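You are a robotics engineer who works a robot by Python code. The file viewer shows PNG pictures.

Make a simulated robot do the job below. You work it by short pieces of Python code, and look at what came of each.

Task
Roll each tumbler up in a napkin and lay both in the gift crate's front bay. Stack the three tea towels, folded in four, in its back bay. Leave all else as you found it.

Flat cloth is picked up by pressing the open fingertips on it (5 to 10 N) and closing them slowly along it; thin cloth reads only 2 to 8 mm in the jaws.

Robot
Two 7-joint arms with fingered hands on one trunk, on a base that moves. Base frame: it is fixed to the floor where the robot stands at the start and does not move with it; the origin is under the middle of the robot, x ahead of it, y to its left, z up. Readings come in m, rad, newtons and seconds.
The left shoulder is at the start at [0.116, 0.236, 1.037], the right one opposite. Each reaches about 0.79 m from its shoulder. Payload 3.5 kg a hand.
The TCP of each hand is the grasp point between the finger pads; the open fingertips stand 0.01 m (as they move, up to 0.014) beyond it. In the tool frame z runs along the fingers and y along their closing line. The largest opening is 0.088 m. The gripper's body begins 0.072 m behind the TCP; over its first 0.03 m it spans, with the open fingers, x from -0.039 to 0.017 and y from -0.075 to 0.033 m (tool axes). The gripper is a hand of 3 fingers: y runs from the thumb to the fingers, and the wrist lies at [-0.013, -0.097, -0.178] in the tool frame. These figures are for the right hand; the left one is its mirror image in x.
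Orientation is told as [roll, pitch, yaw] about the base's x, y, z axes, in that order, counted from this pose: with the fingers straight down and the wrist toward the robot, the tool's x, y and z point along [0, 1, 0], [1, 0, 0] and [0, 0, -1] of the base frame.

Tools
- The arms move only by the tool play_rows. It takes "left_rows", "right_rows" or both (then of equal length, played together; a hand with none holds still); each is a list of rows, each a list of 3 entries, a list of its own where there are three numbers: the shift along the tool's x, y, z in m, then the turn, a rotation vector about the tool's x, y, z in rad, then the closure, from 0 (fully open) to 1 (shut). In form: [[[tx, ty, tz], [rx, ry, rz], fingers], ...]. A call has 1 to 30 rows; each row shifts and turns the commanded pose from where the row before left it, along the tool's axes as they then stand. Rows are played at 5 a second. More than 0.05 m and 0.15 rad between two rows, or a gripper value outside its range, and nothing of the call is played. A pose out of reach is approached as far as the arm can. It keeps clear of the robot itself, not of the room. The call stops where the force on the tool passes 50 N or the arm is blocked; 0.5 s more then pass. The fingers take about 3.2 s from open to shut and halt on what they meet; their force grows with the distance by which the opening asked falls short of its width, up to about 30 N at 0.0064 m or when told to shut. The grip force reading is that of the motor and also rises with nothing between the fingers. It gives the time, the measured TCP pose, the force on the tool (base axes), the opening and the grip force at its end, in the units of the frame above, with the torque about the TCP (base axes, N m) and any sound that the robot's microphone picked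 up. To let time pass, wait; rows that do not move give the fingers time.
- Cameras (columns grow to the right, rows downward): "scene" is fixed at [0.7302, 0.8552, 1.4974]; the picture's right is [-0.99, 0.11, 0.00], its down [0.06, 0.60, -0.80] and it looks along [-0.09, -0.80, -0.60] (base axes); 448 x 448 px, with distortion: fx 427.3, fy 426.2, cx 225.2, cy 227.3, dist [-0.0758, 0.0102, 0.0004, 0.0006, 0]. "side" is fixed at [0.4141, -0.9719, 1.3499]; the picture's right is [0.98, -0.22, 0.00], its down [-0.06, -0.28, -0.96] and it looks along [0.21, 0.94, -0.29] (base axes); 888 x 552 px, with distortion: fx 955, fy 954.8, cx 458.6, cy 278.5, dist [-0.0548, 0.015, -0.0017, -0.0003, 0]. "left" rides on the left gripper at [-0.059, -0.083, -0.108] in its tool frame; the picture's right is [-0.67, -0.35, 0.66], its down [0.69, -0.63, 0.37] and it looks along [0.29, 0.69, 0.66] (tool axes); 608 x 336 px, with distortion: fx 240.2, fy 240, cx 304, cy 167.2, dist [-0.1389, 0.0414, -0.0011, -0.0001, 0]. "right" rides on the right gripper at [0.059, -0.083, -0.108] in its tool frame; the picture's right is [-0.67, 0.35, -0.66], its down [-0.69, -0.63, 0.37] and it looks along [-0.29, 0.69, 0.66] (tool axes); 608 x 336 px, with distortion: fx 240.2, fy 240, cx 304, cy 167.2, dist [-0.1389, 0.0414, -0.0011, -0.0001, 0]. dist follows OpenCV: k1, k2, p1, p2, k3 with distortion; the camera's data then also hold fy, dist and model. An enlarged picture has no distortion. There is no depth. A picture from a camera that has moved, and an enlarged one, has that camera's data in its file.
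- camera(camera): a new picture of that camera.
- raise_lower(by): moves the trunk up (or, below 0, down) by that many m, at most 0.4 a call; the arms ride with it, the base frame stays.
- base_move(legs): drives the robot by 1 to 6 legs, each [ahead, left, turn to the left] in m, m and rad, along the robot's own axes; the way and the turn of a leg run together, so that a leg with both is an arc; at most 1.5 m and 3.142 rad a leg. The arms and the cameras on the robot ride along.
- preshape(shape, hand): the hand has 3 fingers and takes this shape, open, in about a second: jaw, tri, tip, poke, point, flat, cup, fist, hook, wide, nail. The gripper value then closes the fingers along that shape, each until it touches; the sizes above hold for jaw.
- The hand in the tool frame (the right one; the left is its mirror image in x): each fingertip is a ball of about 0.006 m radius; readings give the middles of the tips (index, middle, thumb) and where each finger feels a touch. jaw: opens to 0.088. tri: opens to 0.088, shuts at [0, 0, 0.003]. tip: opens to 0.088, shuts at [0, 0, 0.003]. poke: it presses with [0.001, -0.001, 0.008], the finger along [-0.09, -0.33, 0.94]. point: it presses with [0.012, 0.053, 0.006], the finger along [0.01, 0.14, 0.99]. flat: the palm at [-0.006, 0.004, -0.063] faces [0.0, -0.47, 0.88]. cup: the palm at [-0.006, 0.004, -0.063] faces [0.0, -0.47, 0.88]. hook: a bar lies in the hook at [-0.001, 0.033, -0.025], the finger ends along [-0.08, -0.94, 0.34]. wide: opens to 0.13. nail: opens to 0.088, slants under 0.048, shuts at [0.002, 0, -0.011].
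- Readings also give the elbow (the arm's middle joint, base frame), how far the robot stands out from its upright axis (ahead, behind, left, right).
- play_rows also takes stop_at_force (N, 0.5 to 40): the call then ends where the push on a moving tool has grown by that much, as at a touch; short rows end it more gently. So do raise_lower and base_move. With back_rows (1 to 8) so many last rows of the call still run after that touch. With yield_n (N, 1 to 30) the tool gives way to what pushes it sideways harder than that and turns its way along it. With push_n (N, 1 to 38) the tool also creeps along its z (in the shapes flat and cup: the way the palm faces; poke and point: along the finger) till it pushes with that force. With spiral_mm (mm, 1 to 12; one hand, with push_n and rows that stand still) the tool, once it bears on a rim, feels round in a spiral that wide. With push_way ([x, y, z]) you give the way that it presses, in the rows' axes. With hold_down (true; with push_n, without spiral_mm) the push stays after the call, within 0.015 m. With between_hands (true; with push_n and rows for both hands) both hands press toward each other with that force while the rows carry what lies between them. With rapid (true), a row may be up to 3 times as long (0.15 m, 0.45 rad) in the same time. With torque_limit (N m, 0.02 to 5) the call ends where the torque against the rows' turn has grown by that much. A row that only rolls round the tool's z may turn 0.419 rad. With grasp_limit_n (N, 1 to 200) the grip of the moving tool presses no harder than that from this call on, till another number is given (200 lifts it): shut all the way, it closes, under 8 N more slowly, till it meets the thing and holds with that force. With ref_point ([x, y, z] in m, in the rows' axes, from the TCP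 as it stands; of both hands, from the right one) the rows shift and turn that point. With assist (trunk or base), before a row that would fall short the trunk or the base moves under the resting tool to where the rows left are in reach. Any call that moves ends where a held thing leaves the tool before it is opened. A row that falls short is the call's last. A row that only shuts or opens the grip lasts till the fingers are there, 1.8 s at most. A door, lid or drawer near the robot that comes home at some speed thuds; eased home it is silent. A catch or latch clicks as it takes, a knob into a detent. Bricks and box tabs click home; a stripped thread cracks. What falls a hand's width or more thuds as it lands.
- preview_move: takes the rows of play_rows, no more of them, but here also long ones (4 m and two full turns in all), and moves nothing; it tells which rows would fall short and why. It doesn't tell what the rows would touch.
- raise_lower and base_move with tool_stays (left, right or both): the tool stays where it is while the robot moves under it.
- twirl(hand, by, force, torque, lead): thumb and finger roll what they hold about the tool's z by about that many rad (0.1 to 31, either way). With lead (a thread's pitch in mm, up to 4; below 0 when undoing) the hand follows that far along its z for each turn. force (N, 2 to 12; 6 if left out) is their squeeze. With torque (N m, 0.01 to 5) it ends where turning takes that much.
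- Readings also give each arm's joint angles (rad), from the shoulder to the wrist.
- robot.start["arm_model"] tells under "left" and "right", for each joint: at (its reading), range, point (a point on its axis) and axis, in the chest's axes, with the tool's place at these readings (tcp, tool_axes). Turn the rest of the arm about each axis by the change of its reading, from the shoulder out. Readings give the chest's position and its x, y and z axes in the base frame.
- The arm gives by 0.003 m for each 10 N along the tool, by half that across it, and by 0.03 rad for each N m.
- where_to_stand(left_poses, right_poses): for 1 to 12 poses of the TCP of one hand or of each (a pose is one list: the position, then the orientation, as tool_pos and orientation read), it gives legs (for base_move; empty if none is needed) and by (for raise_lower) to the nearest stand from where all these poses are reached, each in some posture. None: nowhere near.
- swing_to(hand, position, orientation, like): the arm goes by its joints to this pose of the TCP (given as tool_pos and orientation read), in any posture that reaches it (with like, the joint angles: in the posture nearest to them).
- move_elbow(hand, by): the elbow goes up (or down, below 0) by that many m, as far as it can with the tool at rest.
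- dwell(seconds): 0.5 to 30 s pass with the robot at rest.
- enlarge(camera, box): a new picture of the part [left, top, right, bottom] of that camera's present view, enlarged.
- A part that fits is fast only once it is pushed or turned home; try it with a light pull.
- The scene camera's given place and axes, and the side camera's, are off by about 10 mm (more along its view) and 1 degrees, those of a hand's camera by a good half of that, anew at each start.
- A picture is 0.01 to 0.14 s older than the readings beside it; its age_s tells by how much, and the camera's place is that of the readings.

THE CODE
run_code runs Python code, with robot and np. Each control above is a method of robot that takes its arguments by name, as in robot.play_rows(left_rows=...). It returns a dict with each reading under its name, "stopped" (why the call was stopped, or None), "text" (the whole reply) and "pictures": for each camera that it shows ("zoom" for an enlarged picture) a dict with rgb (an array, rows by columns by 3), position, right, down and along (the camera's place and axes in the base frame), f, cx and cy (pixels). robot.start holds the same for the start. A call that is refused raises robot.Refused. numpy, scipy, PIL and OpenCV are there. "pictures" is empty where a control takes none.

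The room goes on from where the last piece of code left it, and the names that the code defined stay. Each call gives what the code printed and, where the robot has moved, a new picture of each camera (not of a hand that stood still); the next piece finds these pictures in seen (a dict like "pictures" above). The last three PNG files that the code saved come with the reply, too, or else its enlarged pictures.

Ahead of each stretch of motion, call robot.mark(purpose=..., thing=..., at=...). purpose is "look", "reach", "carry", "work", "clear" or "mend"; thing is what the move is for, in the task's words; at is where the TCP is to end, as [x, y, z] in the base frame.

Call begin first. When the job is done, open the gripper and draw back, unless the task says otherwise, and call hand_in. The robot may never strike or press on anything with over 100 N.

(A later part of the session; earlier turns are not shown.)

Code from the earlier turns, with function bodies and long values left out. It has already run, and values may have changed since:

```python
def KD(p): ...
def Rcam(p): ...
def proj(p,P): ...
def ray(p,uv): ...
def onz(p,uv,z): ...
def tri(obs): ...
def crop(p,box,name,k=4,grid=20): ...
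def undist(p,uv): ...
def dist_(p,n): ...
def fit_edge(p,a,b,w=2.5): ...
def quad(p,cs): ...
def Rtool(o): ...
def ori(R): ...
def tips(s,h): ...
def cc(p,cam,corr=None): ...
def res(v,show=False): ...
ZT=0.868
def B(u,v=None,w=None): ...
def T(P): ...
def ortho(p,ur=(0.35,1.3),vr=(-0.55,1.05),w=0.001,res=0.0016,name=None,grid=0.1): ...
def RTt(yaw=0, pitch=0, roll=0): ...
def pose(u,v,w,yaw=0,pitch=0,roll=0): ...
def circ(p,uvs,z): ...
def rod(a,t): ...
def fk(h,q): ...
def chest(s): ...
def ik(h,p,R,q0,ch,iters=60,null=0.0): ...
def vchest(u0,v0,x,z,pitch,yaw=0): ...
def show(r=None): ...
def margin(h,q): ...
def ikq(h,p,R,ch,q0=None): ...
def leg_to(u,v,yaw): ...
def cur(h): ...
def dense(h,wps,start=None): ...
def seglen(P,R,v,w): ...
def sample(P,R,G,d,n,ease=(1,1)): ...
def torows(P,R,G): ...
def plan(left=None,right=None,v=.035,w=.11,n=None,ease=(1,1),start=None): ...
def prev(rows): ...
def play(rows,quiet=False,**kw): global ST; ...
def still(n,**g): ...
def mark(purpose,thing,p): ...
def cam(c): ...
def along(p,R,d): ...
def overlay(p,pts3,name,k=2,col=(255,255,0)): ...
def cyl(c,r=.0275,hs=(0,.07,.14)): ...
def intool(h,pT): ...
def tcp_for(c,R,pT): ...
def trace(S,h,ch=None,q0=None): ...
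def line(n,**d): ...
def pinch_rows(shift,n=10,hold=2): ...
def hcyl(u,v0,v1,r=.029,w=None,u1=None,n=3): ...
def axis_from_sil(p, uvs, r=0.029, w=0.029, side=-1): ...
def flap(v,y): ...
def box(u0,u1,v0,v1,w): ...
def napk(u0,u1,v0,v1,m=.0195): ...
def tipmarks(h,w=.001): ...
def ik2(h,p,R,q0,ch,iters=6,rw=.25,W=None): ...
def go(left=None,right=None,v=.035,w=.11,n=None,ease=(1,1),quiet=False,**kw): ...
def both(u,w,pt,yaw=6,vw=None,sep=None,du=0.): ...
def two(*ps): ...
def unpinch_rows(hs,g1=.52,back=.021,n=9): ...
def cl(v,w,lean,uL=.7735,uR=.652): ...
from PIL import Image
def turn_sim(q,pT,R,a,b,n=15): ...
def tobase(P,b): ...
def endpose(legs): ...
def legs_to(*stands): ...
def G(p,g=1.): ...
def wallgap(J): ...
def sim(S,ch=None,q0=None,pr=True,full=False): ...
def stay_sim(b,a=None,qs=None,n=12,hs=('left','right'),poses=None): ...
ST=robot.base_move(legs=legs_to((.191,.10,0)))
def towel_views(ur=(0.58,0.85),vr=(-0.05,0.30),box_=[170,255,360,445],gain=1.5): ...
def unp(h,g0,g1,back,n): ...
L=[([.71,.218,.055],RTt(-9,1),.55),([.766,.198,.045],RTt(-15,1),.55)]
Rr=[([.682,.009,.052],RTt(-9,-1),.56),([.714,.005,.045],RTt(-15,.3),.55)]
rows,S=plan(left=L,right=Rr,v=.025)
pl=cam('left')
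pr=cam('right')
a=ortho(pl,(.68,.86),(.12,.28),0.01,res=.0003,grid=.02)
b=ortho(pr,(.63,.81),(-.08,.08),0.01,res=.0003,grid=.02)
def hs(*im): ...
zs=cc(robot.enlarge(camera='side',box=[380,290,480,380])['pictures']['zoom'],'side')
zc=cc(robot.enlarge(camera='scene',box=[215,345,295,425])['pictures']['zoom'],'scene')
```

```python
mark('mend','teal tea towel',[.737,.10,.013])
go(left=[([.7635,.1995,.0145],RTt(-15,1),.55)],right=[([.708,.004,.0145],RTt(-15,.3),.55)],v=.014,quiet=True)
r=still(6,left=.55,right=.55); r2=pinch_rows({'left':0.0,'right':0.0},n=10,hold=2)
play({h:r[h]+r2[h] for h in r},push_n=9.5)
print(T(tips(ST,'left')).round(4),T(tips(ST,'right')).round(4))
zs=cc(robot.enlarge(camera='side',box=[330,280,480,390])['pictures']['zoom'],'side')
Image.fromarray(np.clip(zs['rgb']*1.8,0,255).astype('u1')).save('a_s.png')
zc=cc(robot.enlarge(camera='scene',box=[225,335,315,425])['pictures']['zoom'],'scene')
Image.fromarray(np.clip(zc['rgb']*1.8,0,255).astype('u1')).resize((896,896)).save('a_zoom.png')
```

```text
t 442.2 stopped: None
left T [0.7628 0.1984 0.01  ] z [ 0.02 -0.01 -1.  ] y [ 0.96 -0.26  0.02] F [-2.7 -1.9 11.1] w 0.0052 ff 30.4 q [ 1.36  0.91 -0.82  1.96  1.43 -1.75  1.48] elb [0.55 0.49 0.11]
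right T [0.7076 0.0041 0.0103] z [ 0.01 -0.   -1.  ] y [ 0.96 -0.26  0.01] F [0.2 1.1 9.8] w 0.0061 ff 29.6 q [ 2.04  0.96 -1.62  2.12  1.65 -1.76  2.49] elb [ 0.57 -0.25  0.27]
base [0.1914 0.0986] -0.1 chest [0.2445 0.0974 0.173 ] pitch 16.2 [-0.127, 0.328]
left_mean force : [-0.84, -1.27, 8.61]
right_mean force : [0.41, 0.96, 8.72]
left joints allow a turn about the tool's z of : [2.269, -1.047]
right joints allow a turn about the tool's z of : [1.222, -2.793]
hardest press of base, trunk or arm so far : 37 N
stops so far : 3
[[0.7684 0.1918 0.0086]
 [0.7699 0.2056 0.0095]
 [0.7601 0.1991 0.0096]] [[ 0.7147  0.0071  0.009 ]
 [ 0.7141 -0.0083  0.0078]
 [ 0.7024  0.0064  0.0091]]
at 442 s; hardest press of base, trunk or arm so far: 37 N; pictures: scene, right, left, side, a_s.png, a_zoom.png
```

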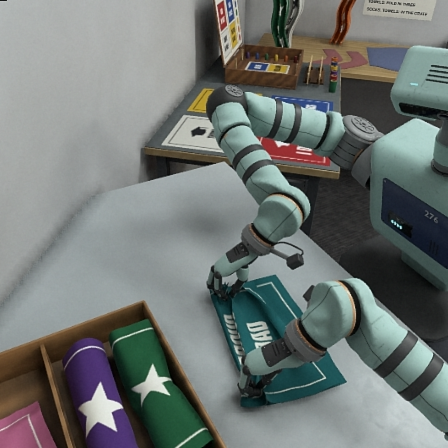

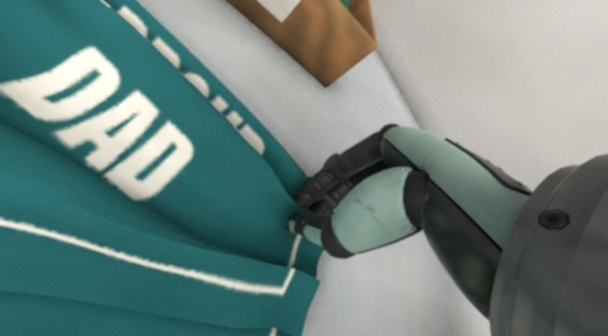

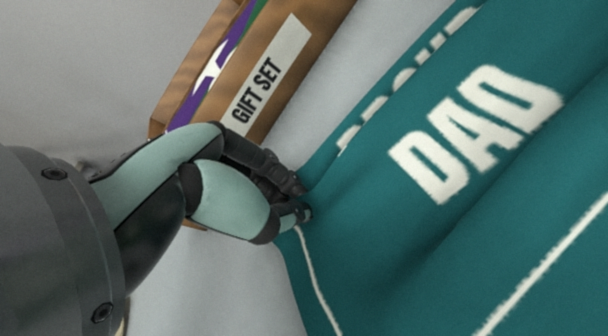

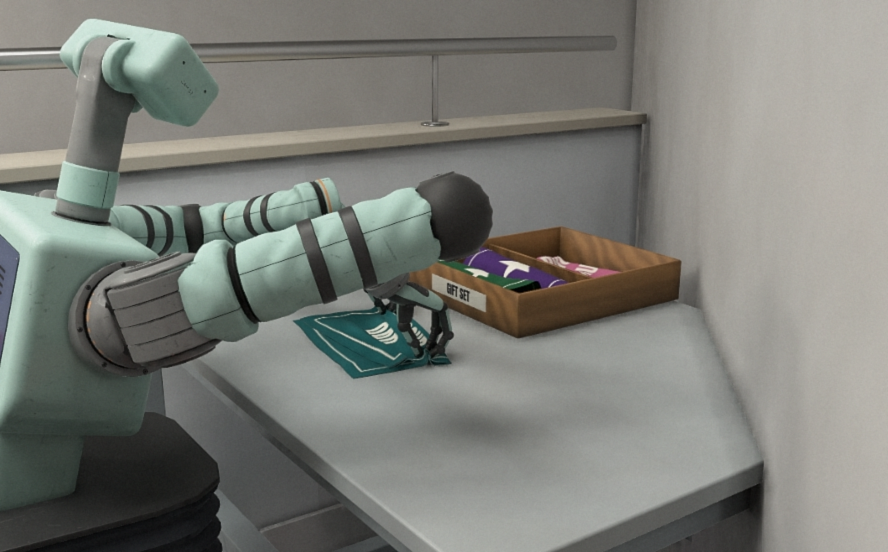

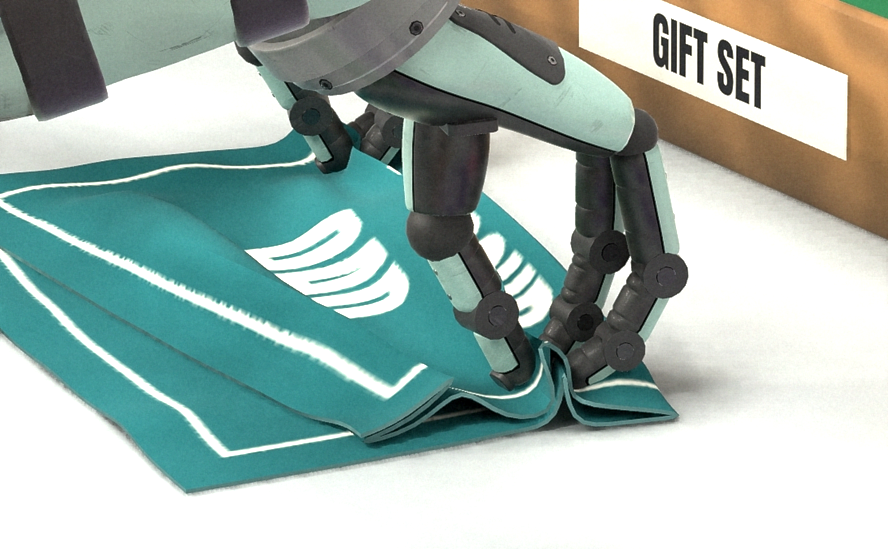

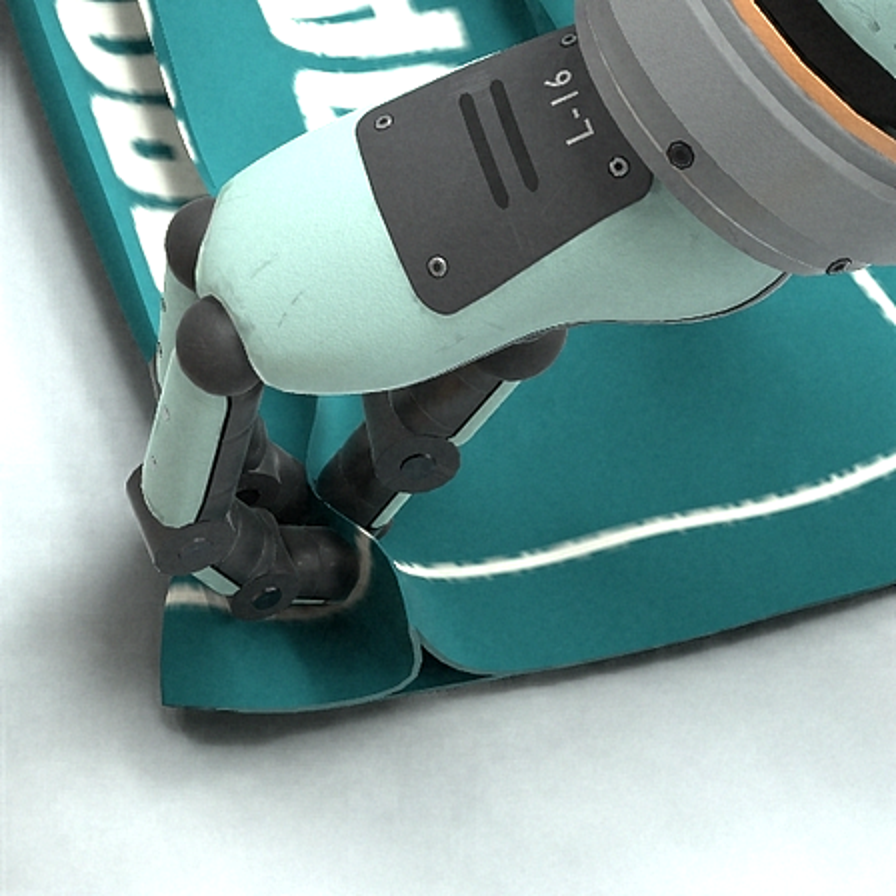

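```python
VW=.105; SEP=.199
a=[(([.755,.199,.04],RTt(-14,0)),([.706,.006,.04],RTt(-13,0))),both(.695,.12,-3,0,du=.012),both(.665,.205,-5,3)]
a[1]=((a[1][0][0],RTt(-8,-3)),(a[1][1][0],RTt(-5,-3)))
L,Rr=two(*a)
rows,S=plan(left=L,right=Rr,v=.028); sim(S)
mark('mend','teal tea towel',[.665,VW,.205])
if sim.ok: play(rows)
zs=cc(robot.enlarge(camera='side',box=[270,170,480,380])['pictures']['zoom'],'side')
Image.fromarray(np.clip(zs['rgb']*1.6,0,255).astype('u1')).save('a_s.png')
zc=cc(robot.enlarge(camera='scene',box=[210,200,400,390])['pictures']['zoom'],'scene')
Image.fromarray(np.clip(zc['rgb']*1.8,0,255).astype('u1')).resize((896,896)).save('a_zoom.png')
```

```text
left ok n 10 err 0.000 margin 0.46 min|j6| 1.75 low elbow [0.55 0.49 0.11] wall 0.278 q [ 2.03  1.11 -0.95  2.01  2.32 -2.2   2.09]
right ok n 10 err 0.000 margin 0.39 min|j6| 1.75 low elbow [ 0.57 -0.26  0.27] wall 0.771 q [ 2.35  1.15 -1.36  2.    2.25 -1.84  1.9 ]
t 445.4 stopped: None
left T [0.6669 0.2037 0.201 ] z [-0.09  0.01 -1.  ] y [ 0.99 -0.05 -0.09] F [-0.8  0.3  0.5] w 0.0041 ff 29.9 q [ 2.04  1.11 -0.98  2.02  2.32 -2.19  2.09] elb [0.54 0.49 0.3 ]
right T [0.6668 0.0053 0.2004] z [-0.09 -0.   -1.  ] y [ 0.99  0.05 -0.09] F [0.  0.  0.2] w 0.0049 ff 30.0 q [ 2.35  1.16 -1.36  2.01  2.24 -1.83  1.91] elb [ 0.51 -0.29  0.35]
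base [0.1914 0.0986] -0.1 chest [0.247  0.0973 0.1725] pitch 16.4 [-0.127, 0.328]
left joints allow a turn about the tool's z of : [1.745, -1.222]
right joints allow a turn about the tool's z of : [1.047, -1.745]
hardest press of base, trunk or arm so far : 37 N
stops so far : 3
at 446 s; hardest press of base, trunk or arm so far: 37 N; pictures: scene, right, left, side, a_s.png, a_zoom.png
```

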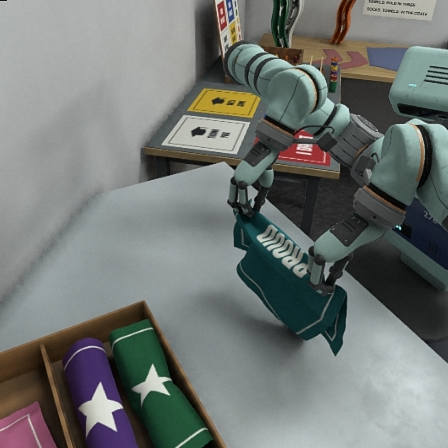

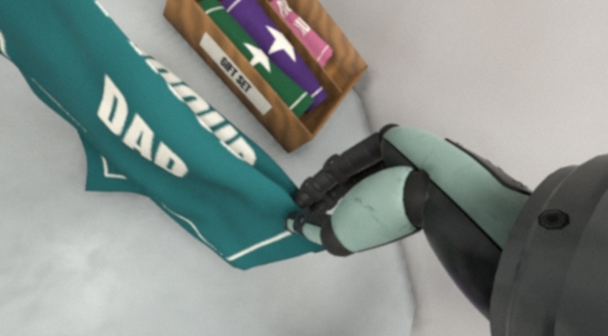

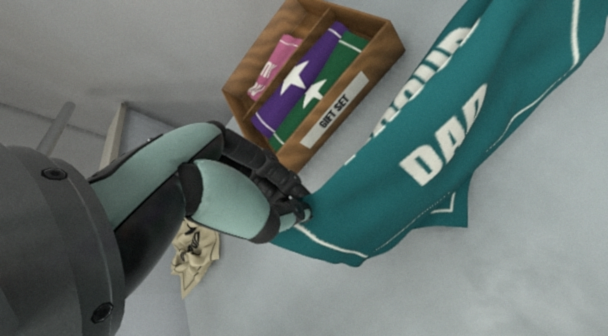

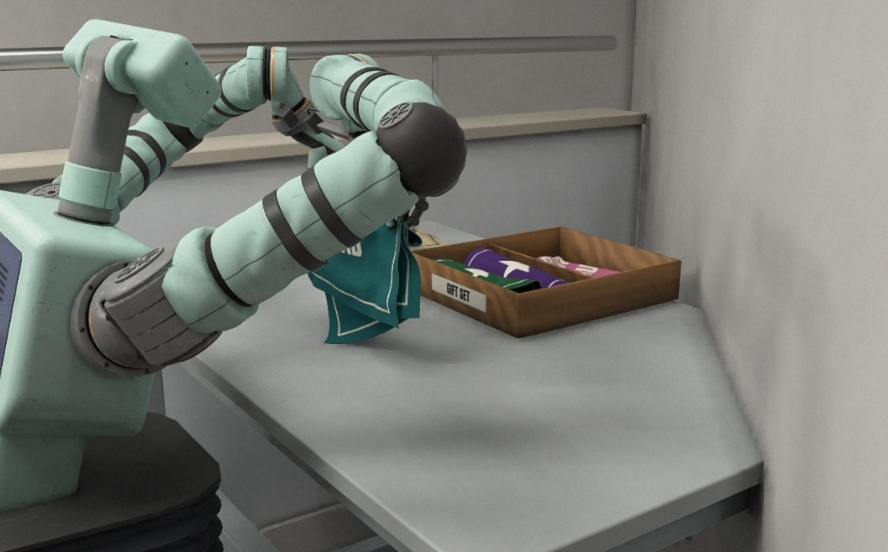

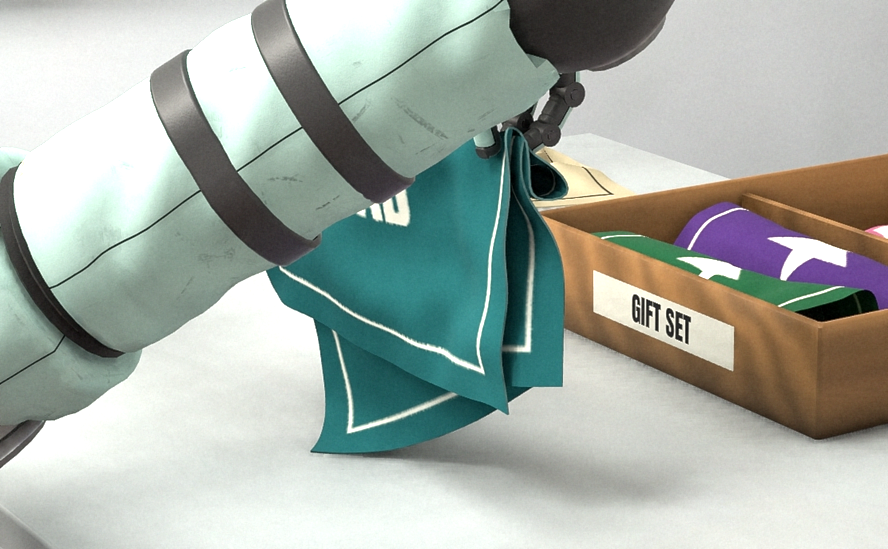

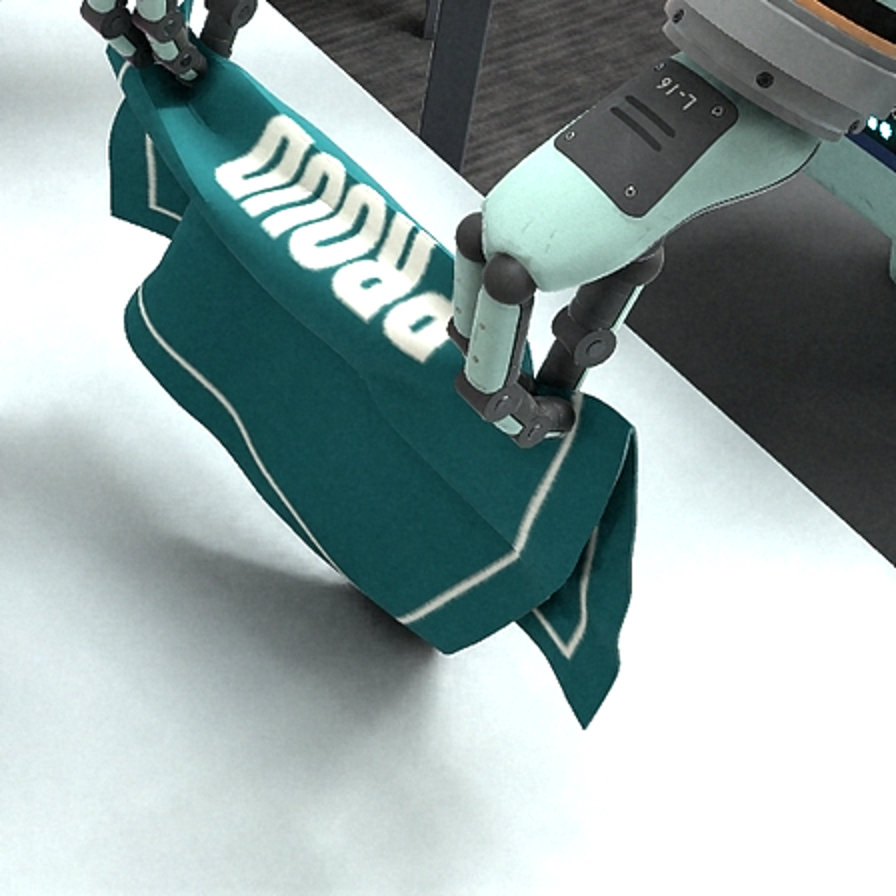

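```python
pl=cam('left'); pr=cam('right')
X,e=tri([(zs,np.array((313,452.))),(pl,np.array((467,227.))),(pr,np.array((86,190.)))]); print('bottom-left',T(X).round(3),np.round(e,1))
X,e=tri([(zs,np.array((562,387.))),(zc,np.array((112,215))/2.)]); print('bottom-right',T(X).round(3),np.round(e,1))
for c in [(268,275),(282,305)]:
    X,e=tri([(zs,np.array(c,float)),(zc,np.array((585,728))/2.)]); print('top-left',T(X).round(3),np.round(e,1))
X,e=tri([(zs,np.array((508,413.))),(pr,np.array((240,268.)))]); print('top-right?',T(X).round(3),np.round(e,1))
X,e=tri([(zc,np.array((585,728))/2.),(pl,np.array((358,266.)))]); print('top-left?',T(X).round(3),np.round(e,1))
z=robot.enlarge(camera='left',box=[250,100,608,336])['pictures']['zoom']; z2=robot.enlarge(camera='right',box=[0,100,358,336])['pictures']['zoom']
Image.fromarray(np.clip(np.vstack([z['rgb'],z2['rgb']])*1.4,0,255).astype('u1')).resize((1216,1332)).save('a_l.png')
```

```text
bottom-left [0.622 0.138 0.001] [0.6 1.  0.9]
bottom-right [ 0.669 -0.046  0.082] [2.5 1.5]
top-left [0.654 0.243 0.074] [4.7 4.3]
top-left [0.651 0.235 0.06 ] [6.1 5.5]
top-right? [ 0.651 -0.031  0.068] [5.5 2.8]
top-left? [0.653 0.244 0.073] [5.2 3.1]
at 446 s; hardest press of base, trunk or arm so far: 37 N; pictures: a_l.png
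```

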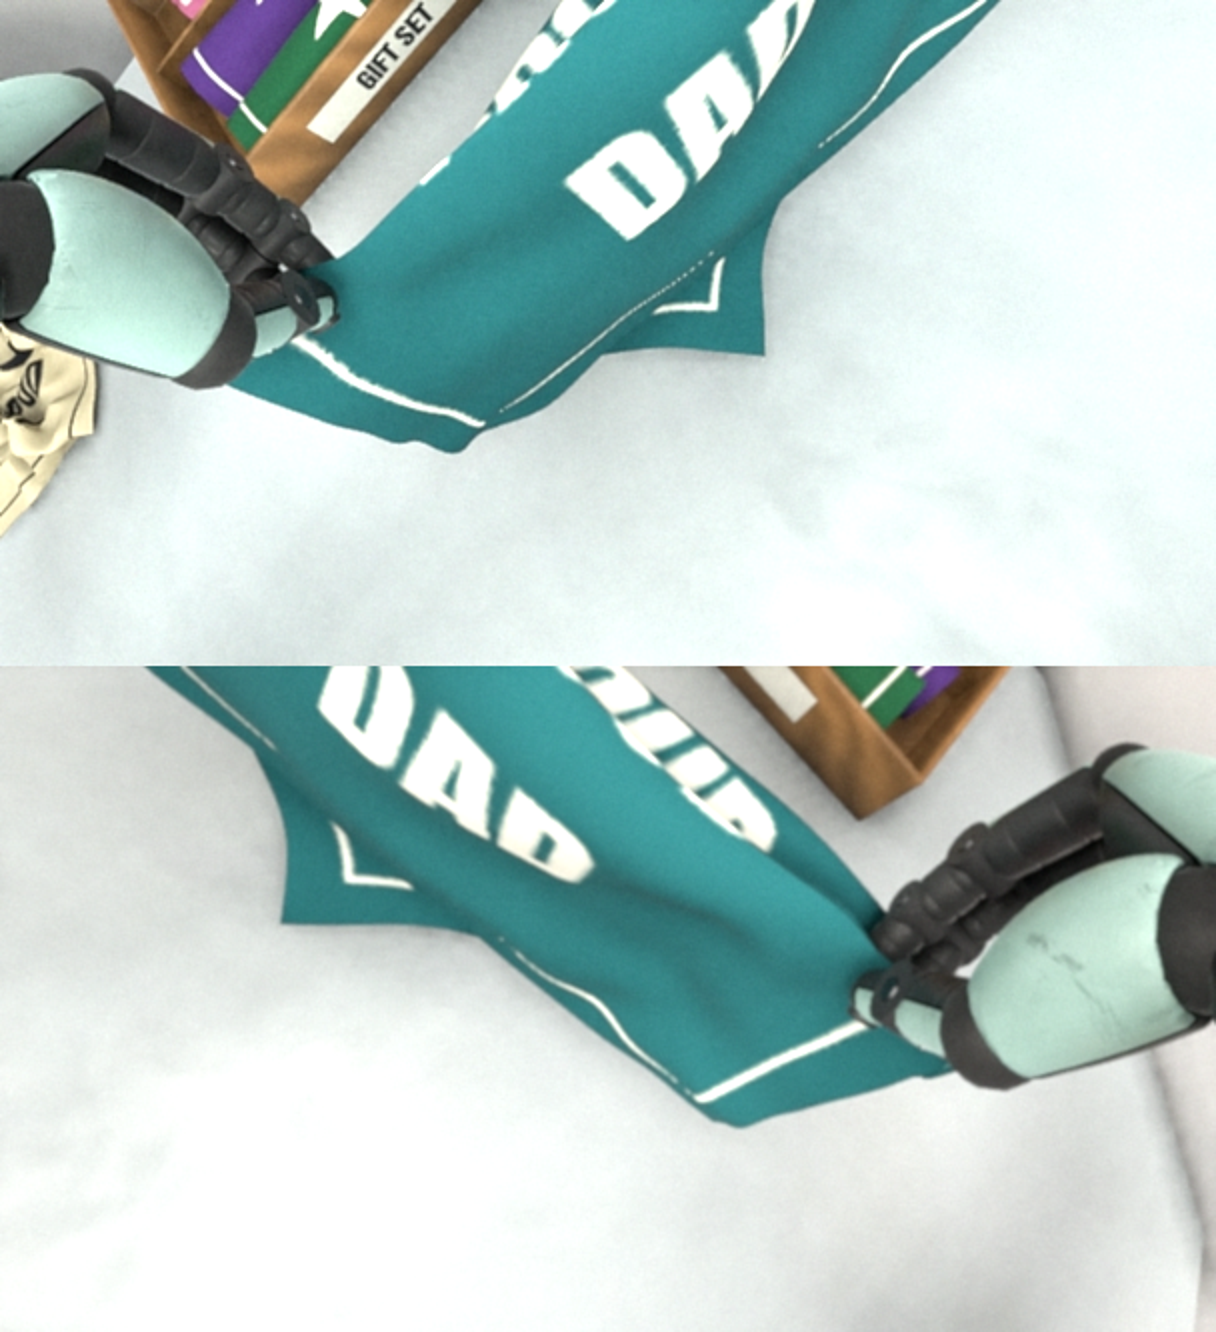

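```python
L=[([.70,.20,.265],RTt(-3,2)),([.795,.195,.245],RTt(-3,10))]
Rr=[([.70,.013,.195],RTt(3,2)),([.795,.016,.158],RTt(3,10))]
rows,S=plan(left=L,right=Rr,v=.025); sim(S)
mark('mend','teal tea towel',[.795,.105,.2])
if sim.ok: play(rows)
zs=cc(robot.enlarge(camera='side',box=[330,130,560,360])['pictures']['zoom'],'side')
Image.fromarray(np.clip(zs['rgb']*1.6,0,255).astype('u1')).save('a_s.png')
zc=cc(robot.enlarge(camera='scene',box=[130,210,340,420])['pictures']['zoom'],'scene')
Image.fromarray(np.clip(zc['rgb']*1.8,0,255).astype('u1')).resize((896,896)).save('a_zoom.png')
```

```text
left ok n 9 err 0.000 margin 0.50 min|j6| 2.13 low elbow [0.58 0.44 0.26] wall 0.303 q [ 1.92  0.9  -0.8   1.67  1.81 -2.13  1.73]
right ok n 9 err 0.000 margin 0.50 min|j6| 1.61 low elbow [ 0.55 -0.27  0.29] wall 0.803 q [ 2.09  1.02 -1.35  1.82  1.65 -1.61  1.77]
t 448.6 stopped: None
left T [0.7956 0.1945 0.2444] z [ 0.17 -0.01 -0.98] y [ 0.98 -0.06  0.17] F [-2.2  0.3  1.4] w 0.0017 ff 30.1 q [ 1.91  0.9  -0.79  1.67  1.8  -2.12  1.72] elb [0.58 0.44 0.26]
right T [0.7956 0.0169 0.1583] z [ 0.18  0.01 -0.98] y [0.98 0.06 0.18] F [0.4 0.4 1.2] w 0.0046 ff 30.4 q [ 2.09  1.02 -1.35  1.82  1.64 -1.6   1.76] elb [ 0.55 -0.27  0.3 ]
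base [0.1914 0.0986] -0.1 chest [0.2472 0.0973 0.1736] pitch 16.4 [-0.127, 0.328]
left joints allow a turn about the tool's z of : [1.92, -1.396]
right joints allow a turn about the tool's z of : [1.047, -2.269]
hardest press of base, trunk or arm so far : 37 N
stops so far : 3
at 449 s; hardest press of base, trunk or arm so far: 37 N; pictures: scene, right, left, side, a_s.png, a_zoom.png
```

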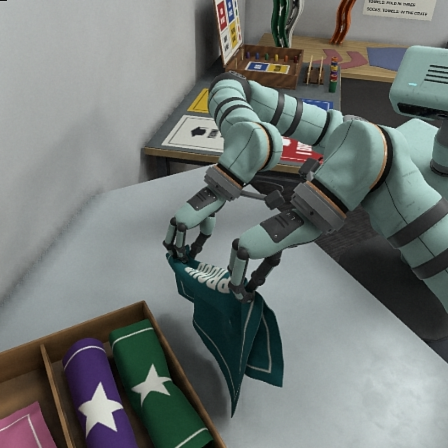

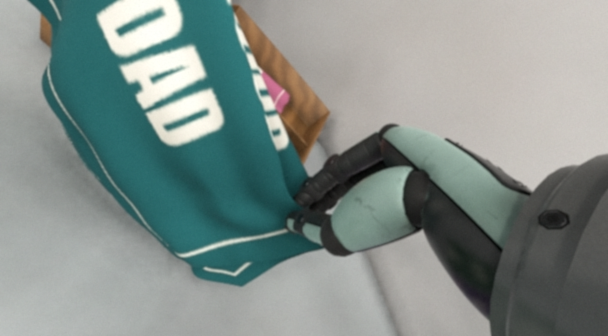

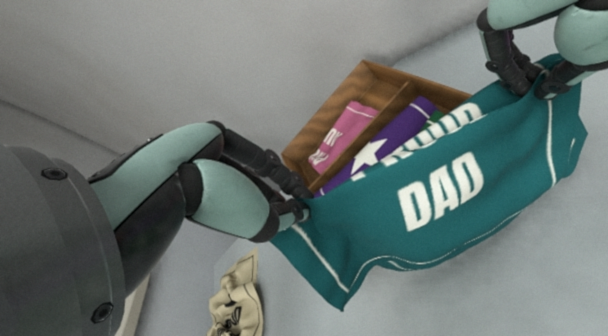

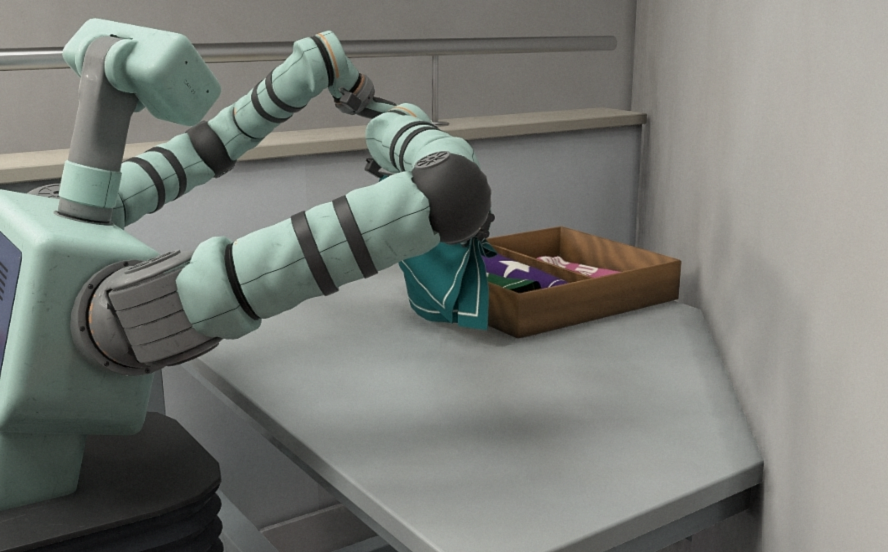

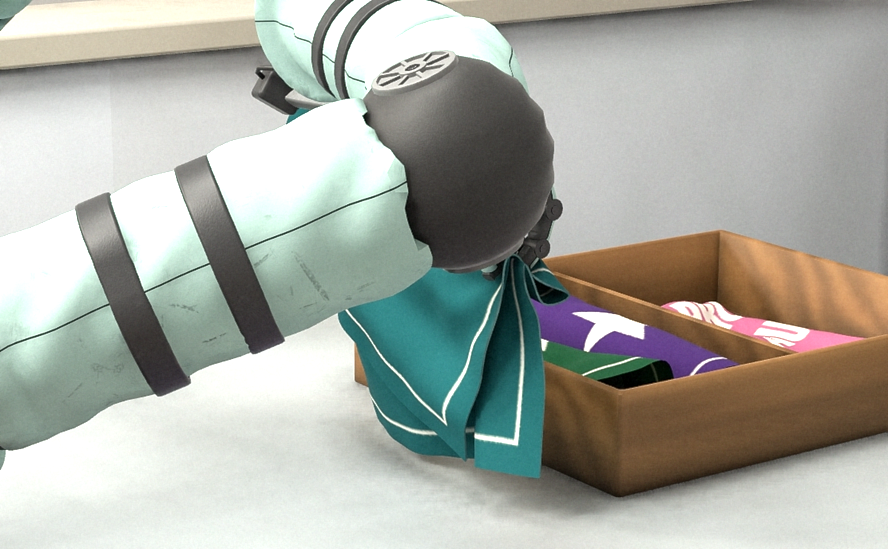

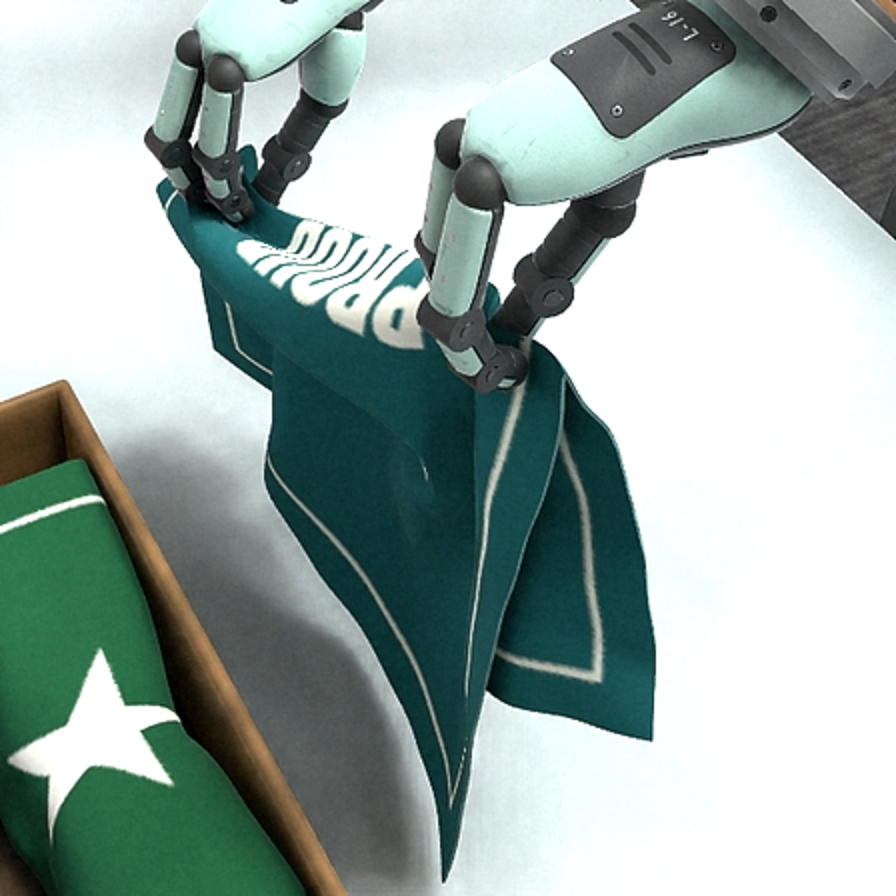

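```python
X,e=tri([(zs,np.array((540,478.))),(zc,np.array((213,350))/2.)]); print('long right',T(X).round(3),np.round(e,1))
for w in (.02,.03,.04): print(w,T(onz(zc,np.array((444,882))/2.,ZT+w)).round(3))
L=[([.79,.195,.218],RTt(-3,12)),([.762,.196,.188],RTt(-3,14)),([.722,.198,.148],RTt(-3,16)),([.692,.2,.115],RTt(-3,18)),([.645,.195,.05],RTt(-3,14))]
Rr=[([.79,.016,.131],RTt(3,12)),([.762,.016,.101],RTt(3,14)),([.722,.016,.061],RTt(3,16)),([.692,.016,.032],RTt(3,18)),([.688,.016,.026],RTt(3,14))]
rows,S=plan(left=L,right=Rr,v=.02); sim(S)
```

```text
long right [ 0.796 -0.024  0.033] [0.1 0.1]
0.02 [[0.825 0.229 0.02 ]]
0.03 [[0.828 0.234 0.03 ]]
0.04 [[0.831 0.238 0.04 ]]
left BAD n 15 err 0.017 margin 0.02 min|j6| 2.09 low elbow [0.56 0.5  0.18] wall 0.270 q [ 1.61  1.02 -1.08  2.49  1.59 -2.26  2.5 ]
right ok n 15 err 0.000 margin 0.12 min|j6| 1.59 low elbow [ 0.56 -0.28  0.25] wall 0.793 q [ 1.93  1.03 -1.53  2.37  1.31 -1.79  2.4 ]
at 449 s; hardest press of base, trunk or arm so far: 37 N; pictures: none, as the robot has not moved
```

```python
L=[([.79,.195,.218],RTt(-3,10)),([.762,.196,.188],RTt(-3,10)),([.722,.198,.148],RTt(-3,8)),([.692,.2,.113],RTt(-3,4)),([.648,.195,.05],RTt(-3,-6))]
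Rr=[([.79,.016,.131],RTt(3,10)),([.762,.016,.101],RTt(3,12)),([.722,.016,.061],RTt(3,14)),([.692,.016,.032],RTt(3,14)),([.688,.016,.026],RTt(3,10))]
rows,S=plan(left=L,right=Rr,v=.02); sim(S)
mark('mend','teal tea towel',[.67,.105,.035])
if sim.ok: play(rows)
zs=cc(robot.enlarge(camera='side',box=[300,250,510,390])['pictures']['zoom'],'side')
Image.fromarray(np.clip(zs['rgb']*1.6,0,255).astype('u1')).save('a_s.png')
zc=cc(robot.enlarge(camera='scene',box=[160,250,350,440])['pictures']['zoom'],'scene')
Image.fromarray(np.clip(ortho(zc,(.58,.87),(-.07,.28),0.002,res=.0004,grid=.025)*1.5,0,255).astype('u1')).save('o_scene.png')
```

```text
left ok n 15 err 0.000 margin 0.21 min|j6| 2.09 low elbow [0.56 0.49 0.2 ] wall 0.275 q [ 1.66  1.04 -1.    2.3   1.92 -2.09  2.23]
right ok n 15 err 0.000 margin 0.15 min|j6| 1.59 low elbow [ 0.56 -0.28  0.25] wall 0.793 q [ 1.94  1.04 -1.51  2.33  1.38 -1.74  2.33]
t 452.5 stopped: None
left T [0.6481 0.1947 0.0505] z [-0.1   0.01 -1.  ] y [ 0.99 -0.05 -0.1 ] F [-0.1  0.4  1.5] w 0.0009 ff 29.8 q [ 1.67  1.04 -1.01  2.3   1.91 -2.09  2.24] elb [0.56 0.49 0.2 ]
right T [0.6872 0.0165 0.0262] z [ 0.17  0.01 -0.99] y [0.98 0.05 0.17] F [0.1 0.2 0.6] w 0.0046 ff 30.1 q [ 1.93  1.04 -1.5   2.33  1.39 -1.75  2.33] elb [ 0.56 -0.28  0.25]
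base [0.1914 0.0986] -0.1 chest [0.2471 0.0974 0.1723] pitch 16.4 [-0.127, 0.328]
left joints allow a turn about the tool's z of : [2.269, -1.396]
right joints allow a turn about the tool's z of : [0.524, -2.793]
hardest press of base, trunk or arm so far : 37 N
stops so far : 3
at 453 s; hardest press of base, trunk or arm so far: 37 N; pictures: scene, right, left, side, a_s.png, o_scene.png
```

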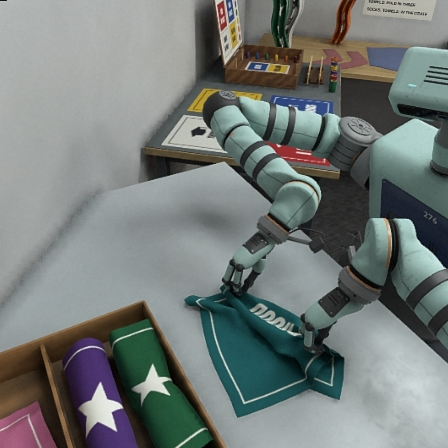

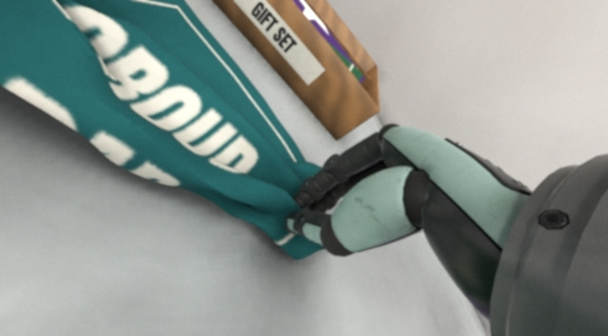

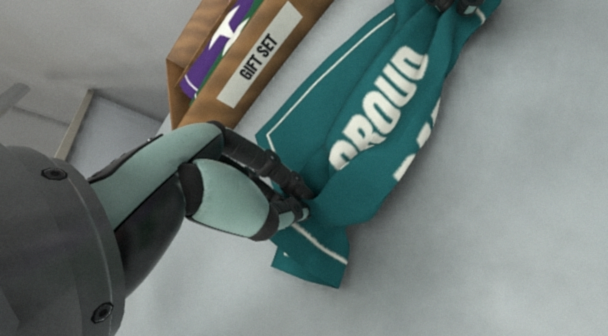

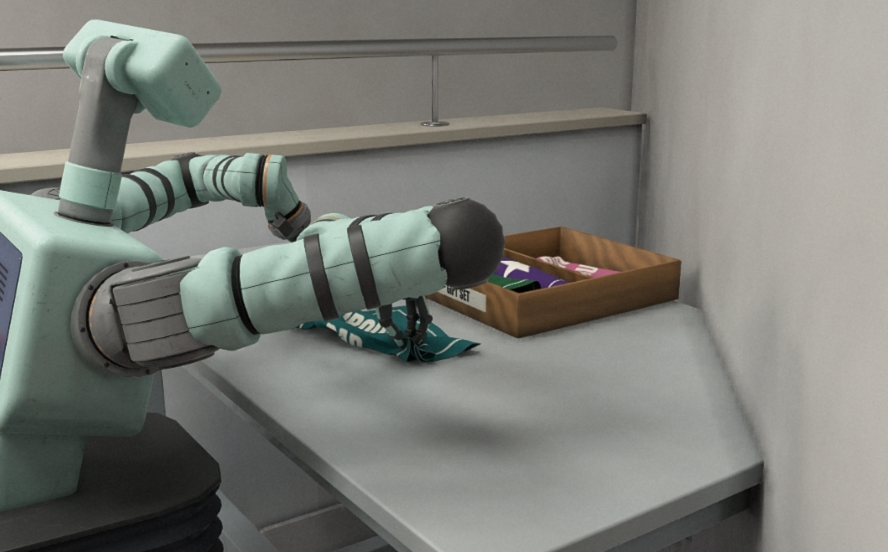

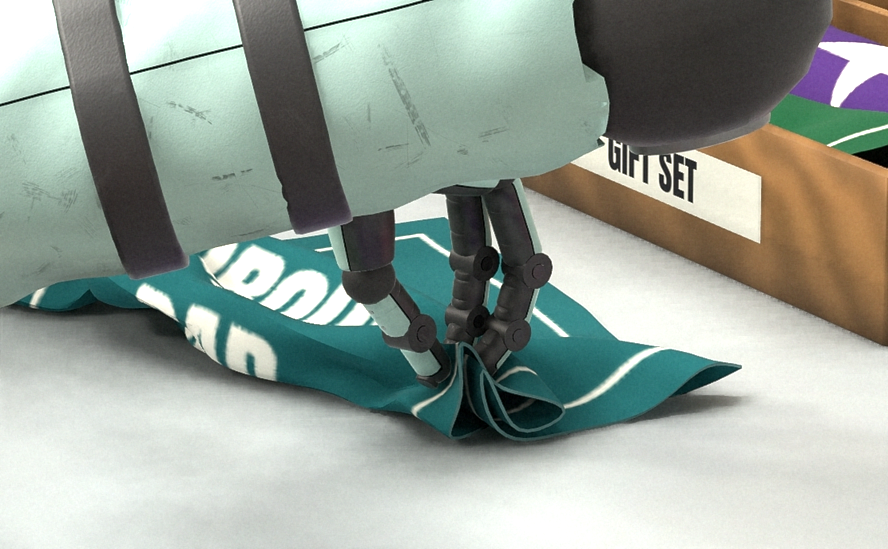

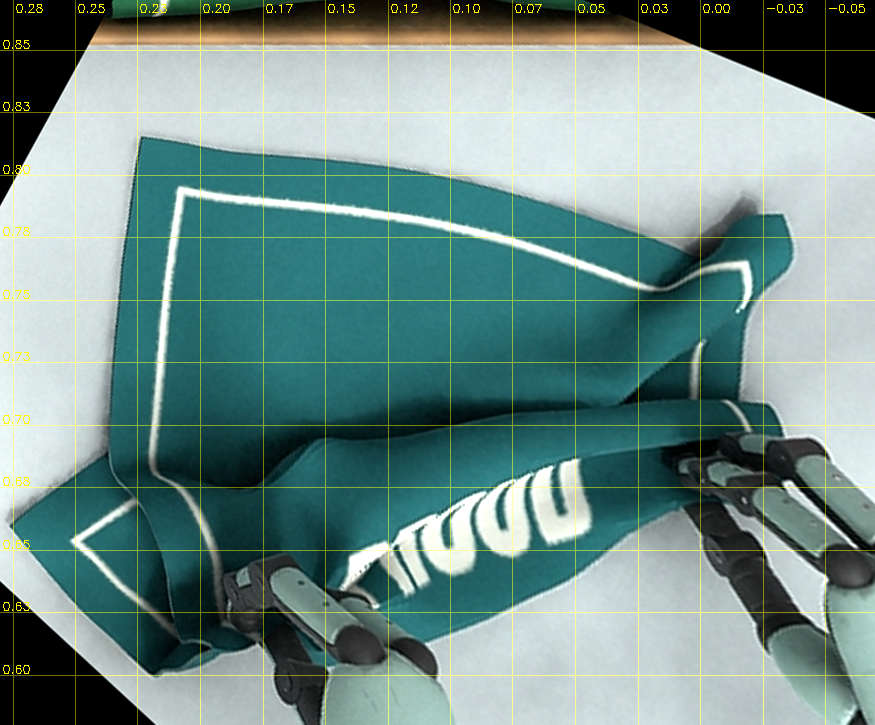

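```python
mark('mend','teal tea towel',[.76,.10,.06])
r1,S1=plan(left=[([.642,.195,.042],RTt(-3,-6),.7)],right=[([.68,.0165,.027],RTt(3,8),.7)],n=6,ease=(0,0))
for h in r1:
    for r,g in zip(r1[h],np.linspace(1,.68,7)[1:]): r[2]=float(g)
play(r1,quiet=True)
L=[([.648,.196,.075],RTt(-3,-4),.6),([.72,.204,.08],RTt(-5,0),.58),([.777,.206,.05],RTt(-6,1),.58)]
Rr=[([.682,.015,.06],RTt(3,5),.6),([.715,.008,.072],RTt(-3,2),.58),([.75,.0,.058],RTt(-8,.3),.58)]
go(left=L,right=Rr,v=.025,ease=(0,1))
zs=cc(robot.enlarge(camera='side',box=[360,290,510,390])['pictures']['zoom'],'side')
Image.fromarray(np.clip(zs['rgb']*1.6,0,255).astype('u1')).save('a_s.png')
zc=cc(robot.enlarge(camera='scene',box=[160,250,350,440])['pictures']['zoom'],'scene')
Image.fromarray(np.clip(ortho(zc,(.58,.87),(-.07,.28),0.002,res=.0004,grid=.025)*1.5,0,255).astype('u1')).save('o_scene.png')
pl=cam('left'); pr=cam('right')
a=ortho(pl,(.68,.86),(.12,.28),0.002,res=.0003,grid=.02); b=ortho(pr,(.68,.86),(-.08,.08),0.002,res=.0003,grid=.02)
Image.fromarray(hs(a,b)).save('o_h.png')
```

```text
left ok n 8 err 0.000 margin 0.19 min|j6| 1.91 low elbow [0.57 0.48 0.15] wall 0.275 q [ 1.49  0.92 -0.84  1.91  1.56 -1.91  1.69]
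right ok n 8 err 0.000 margin 0.17 min|j6| 1.71 low elbow [ 0.56 -0.28  0.25] wall 0.789 q [ 2.01  1.01 -1.46  1.98  1.7  -1.71  2.12]
t 456.5 stopped: None
left T [0.7767 0.2057 0.05  ] z [ 0.02 -0.   -1.  ] y [ 0.99 -0.11  0.02] F [-0.7  1.1  3.2] w 0.0362 ff 0.1 q [ 1.51  0.93 -0.86  1.91  1.56 -1.9   1.7 ] elb [0.57 0.48 0.15]
right T [ 0.7494 -0.0007  0.0573] z [-0.  0. -1.] y [ 0.99 -0.14 -0.  ] F [0.5 0.3 0.8] w 0.0357 ff 0.1 q [ 2.    1.02 -1.46  1.98  1.7  -1.71  2.12] elb [ 0.56 -0.27  0.27]
base [0.1914 0.0986] -0.1 chest [0.2478 0.0974 0.1716] pitch 16.5 [-0.127, 0.328]
left joints allow a turn about the tool's z of : [2.269, -1.745]
right joints allow a turn about the tool's z of : [1.396, -2.443]
hardest press of base, trunk or arm so far : 37 N
stops so far : 3
at 456 s; hardest press of base, trunk or arm so far: 37 N; pictures: scene, right, left, side, a_s.png, o_scene.png, o_h.png
```

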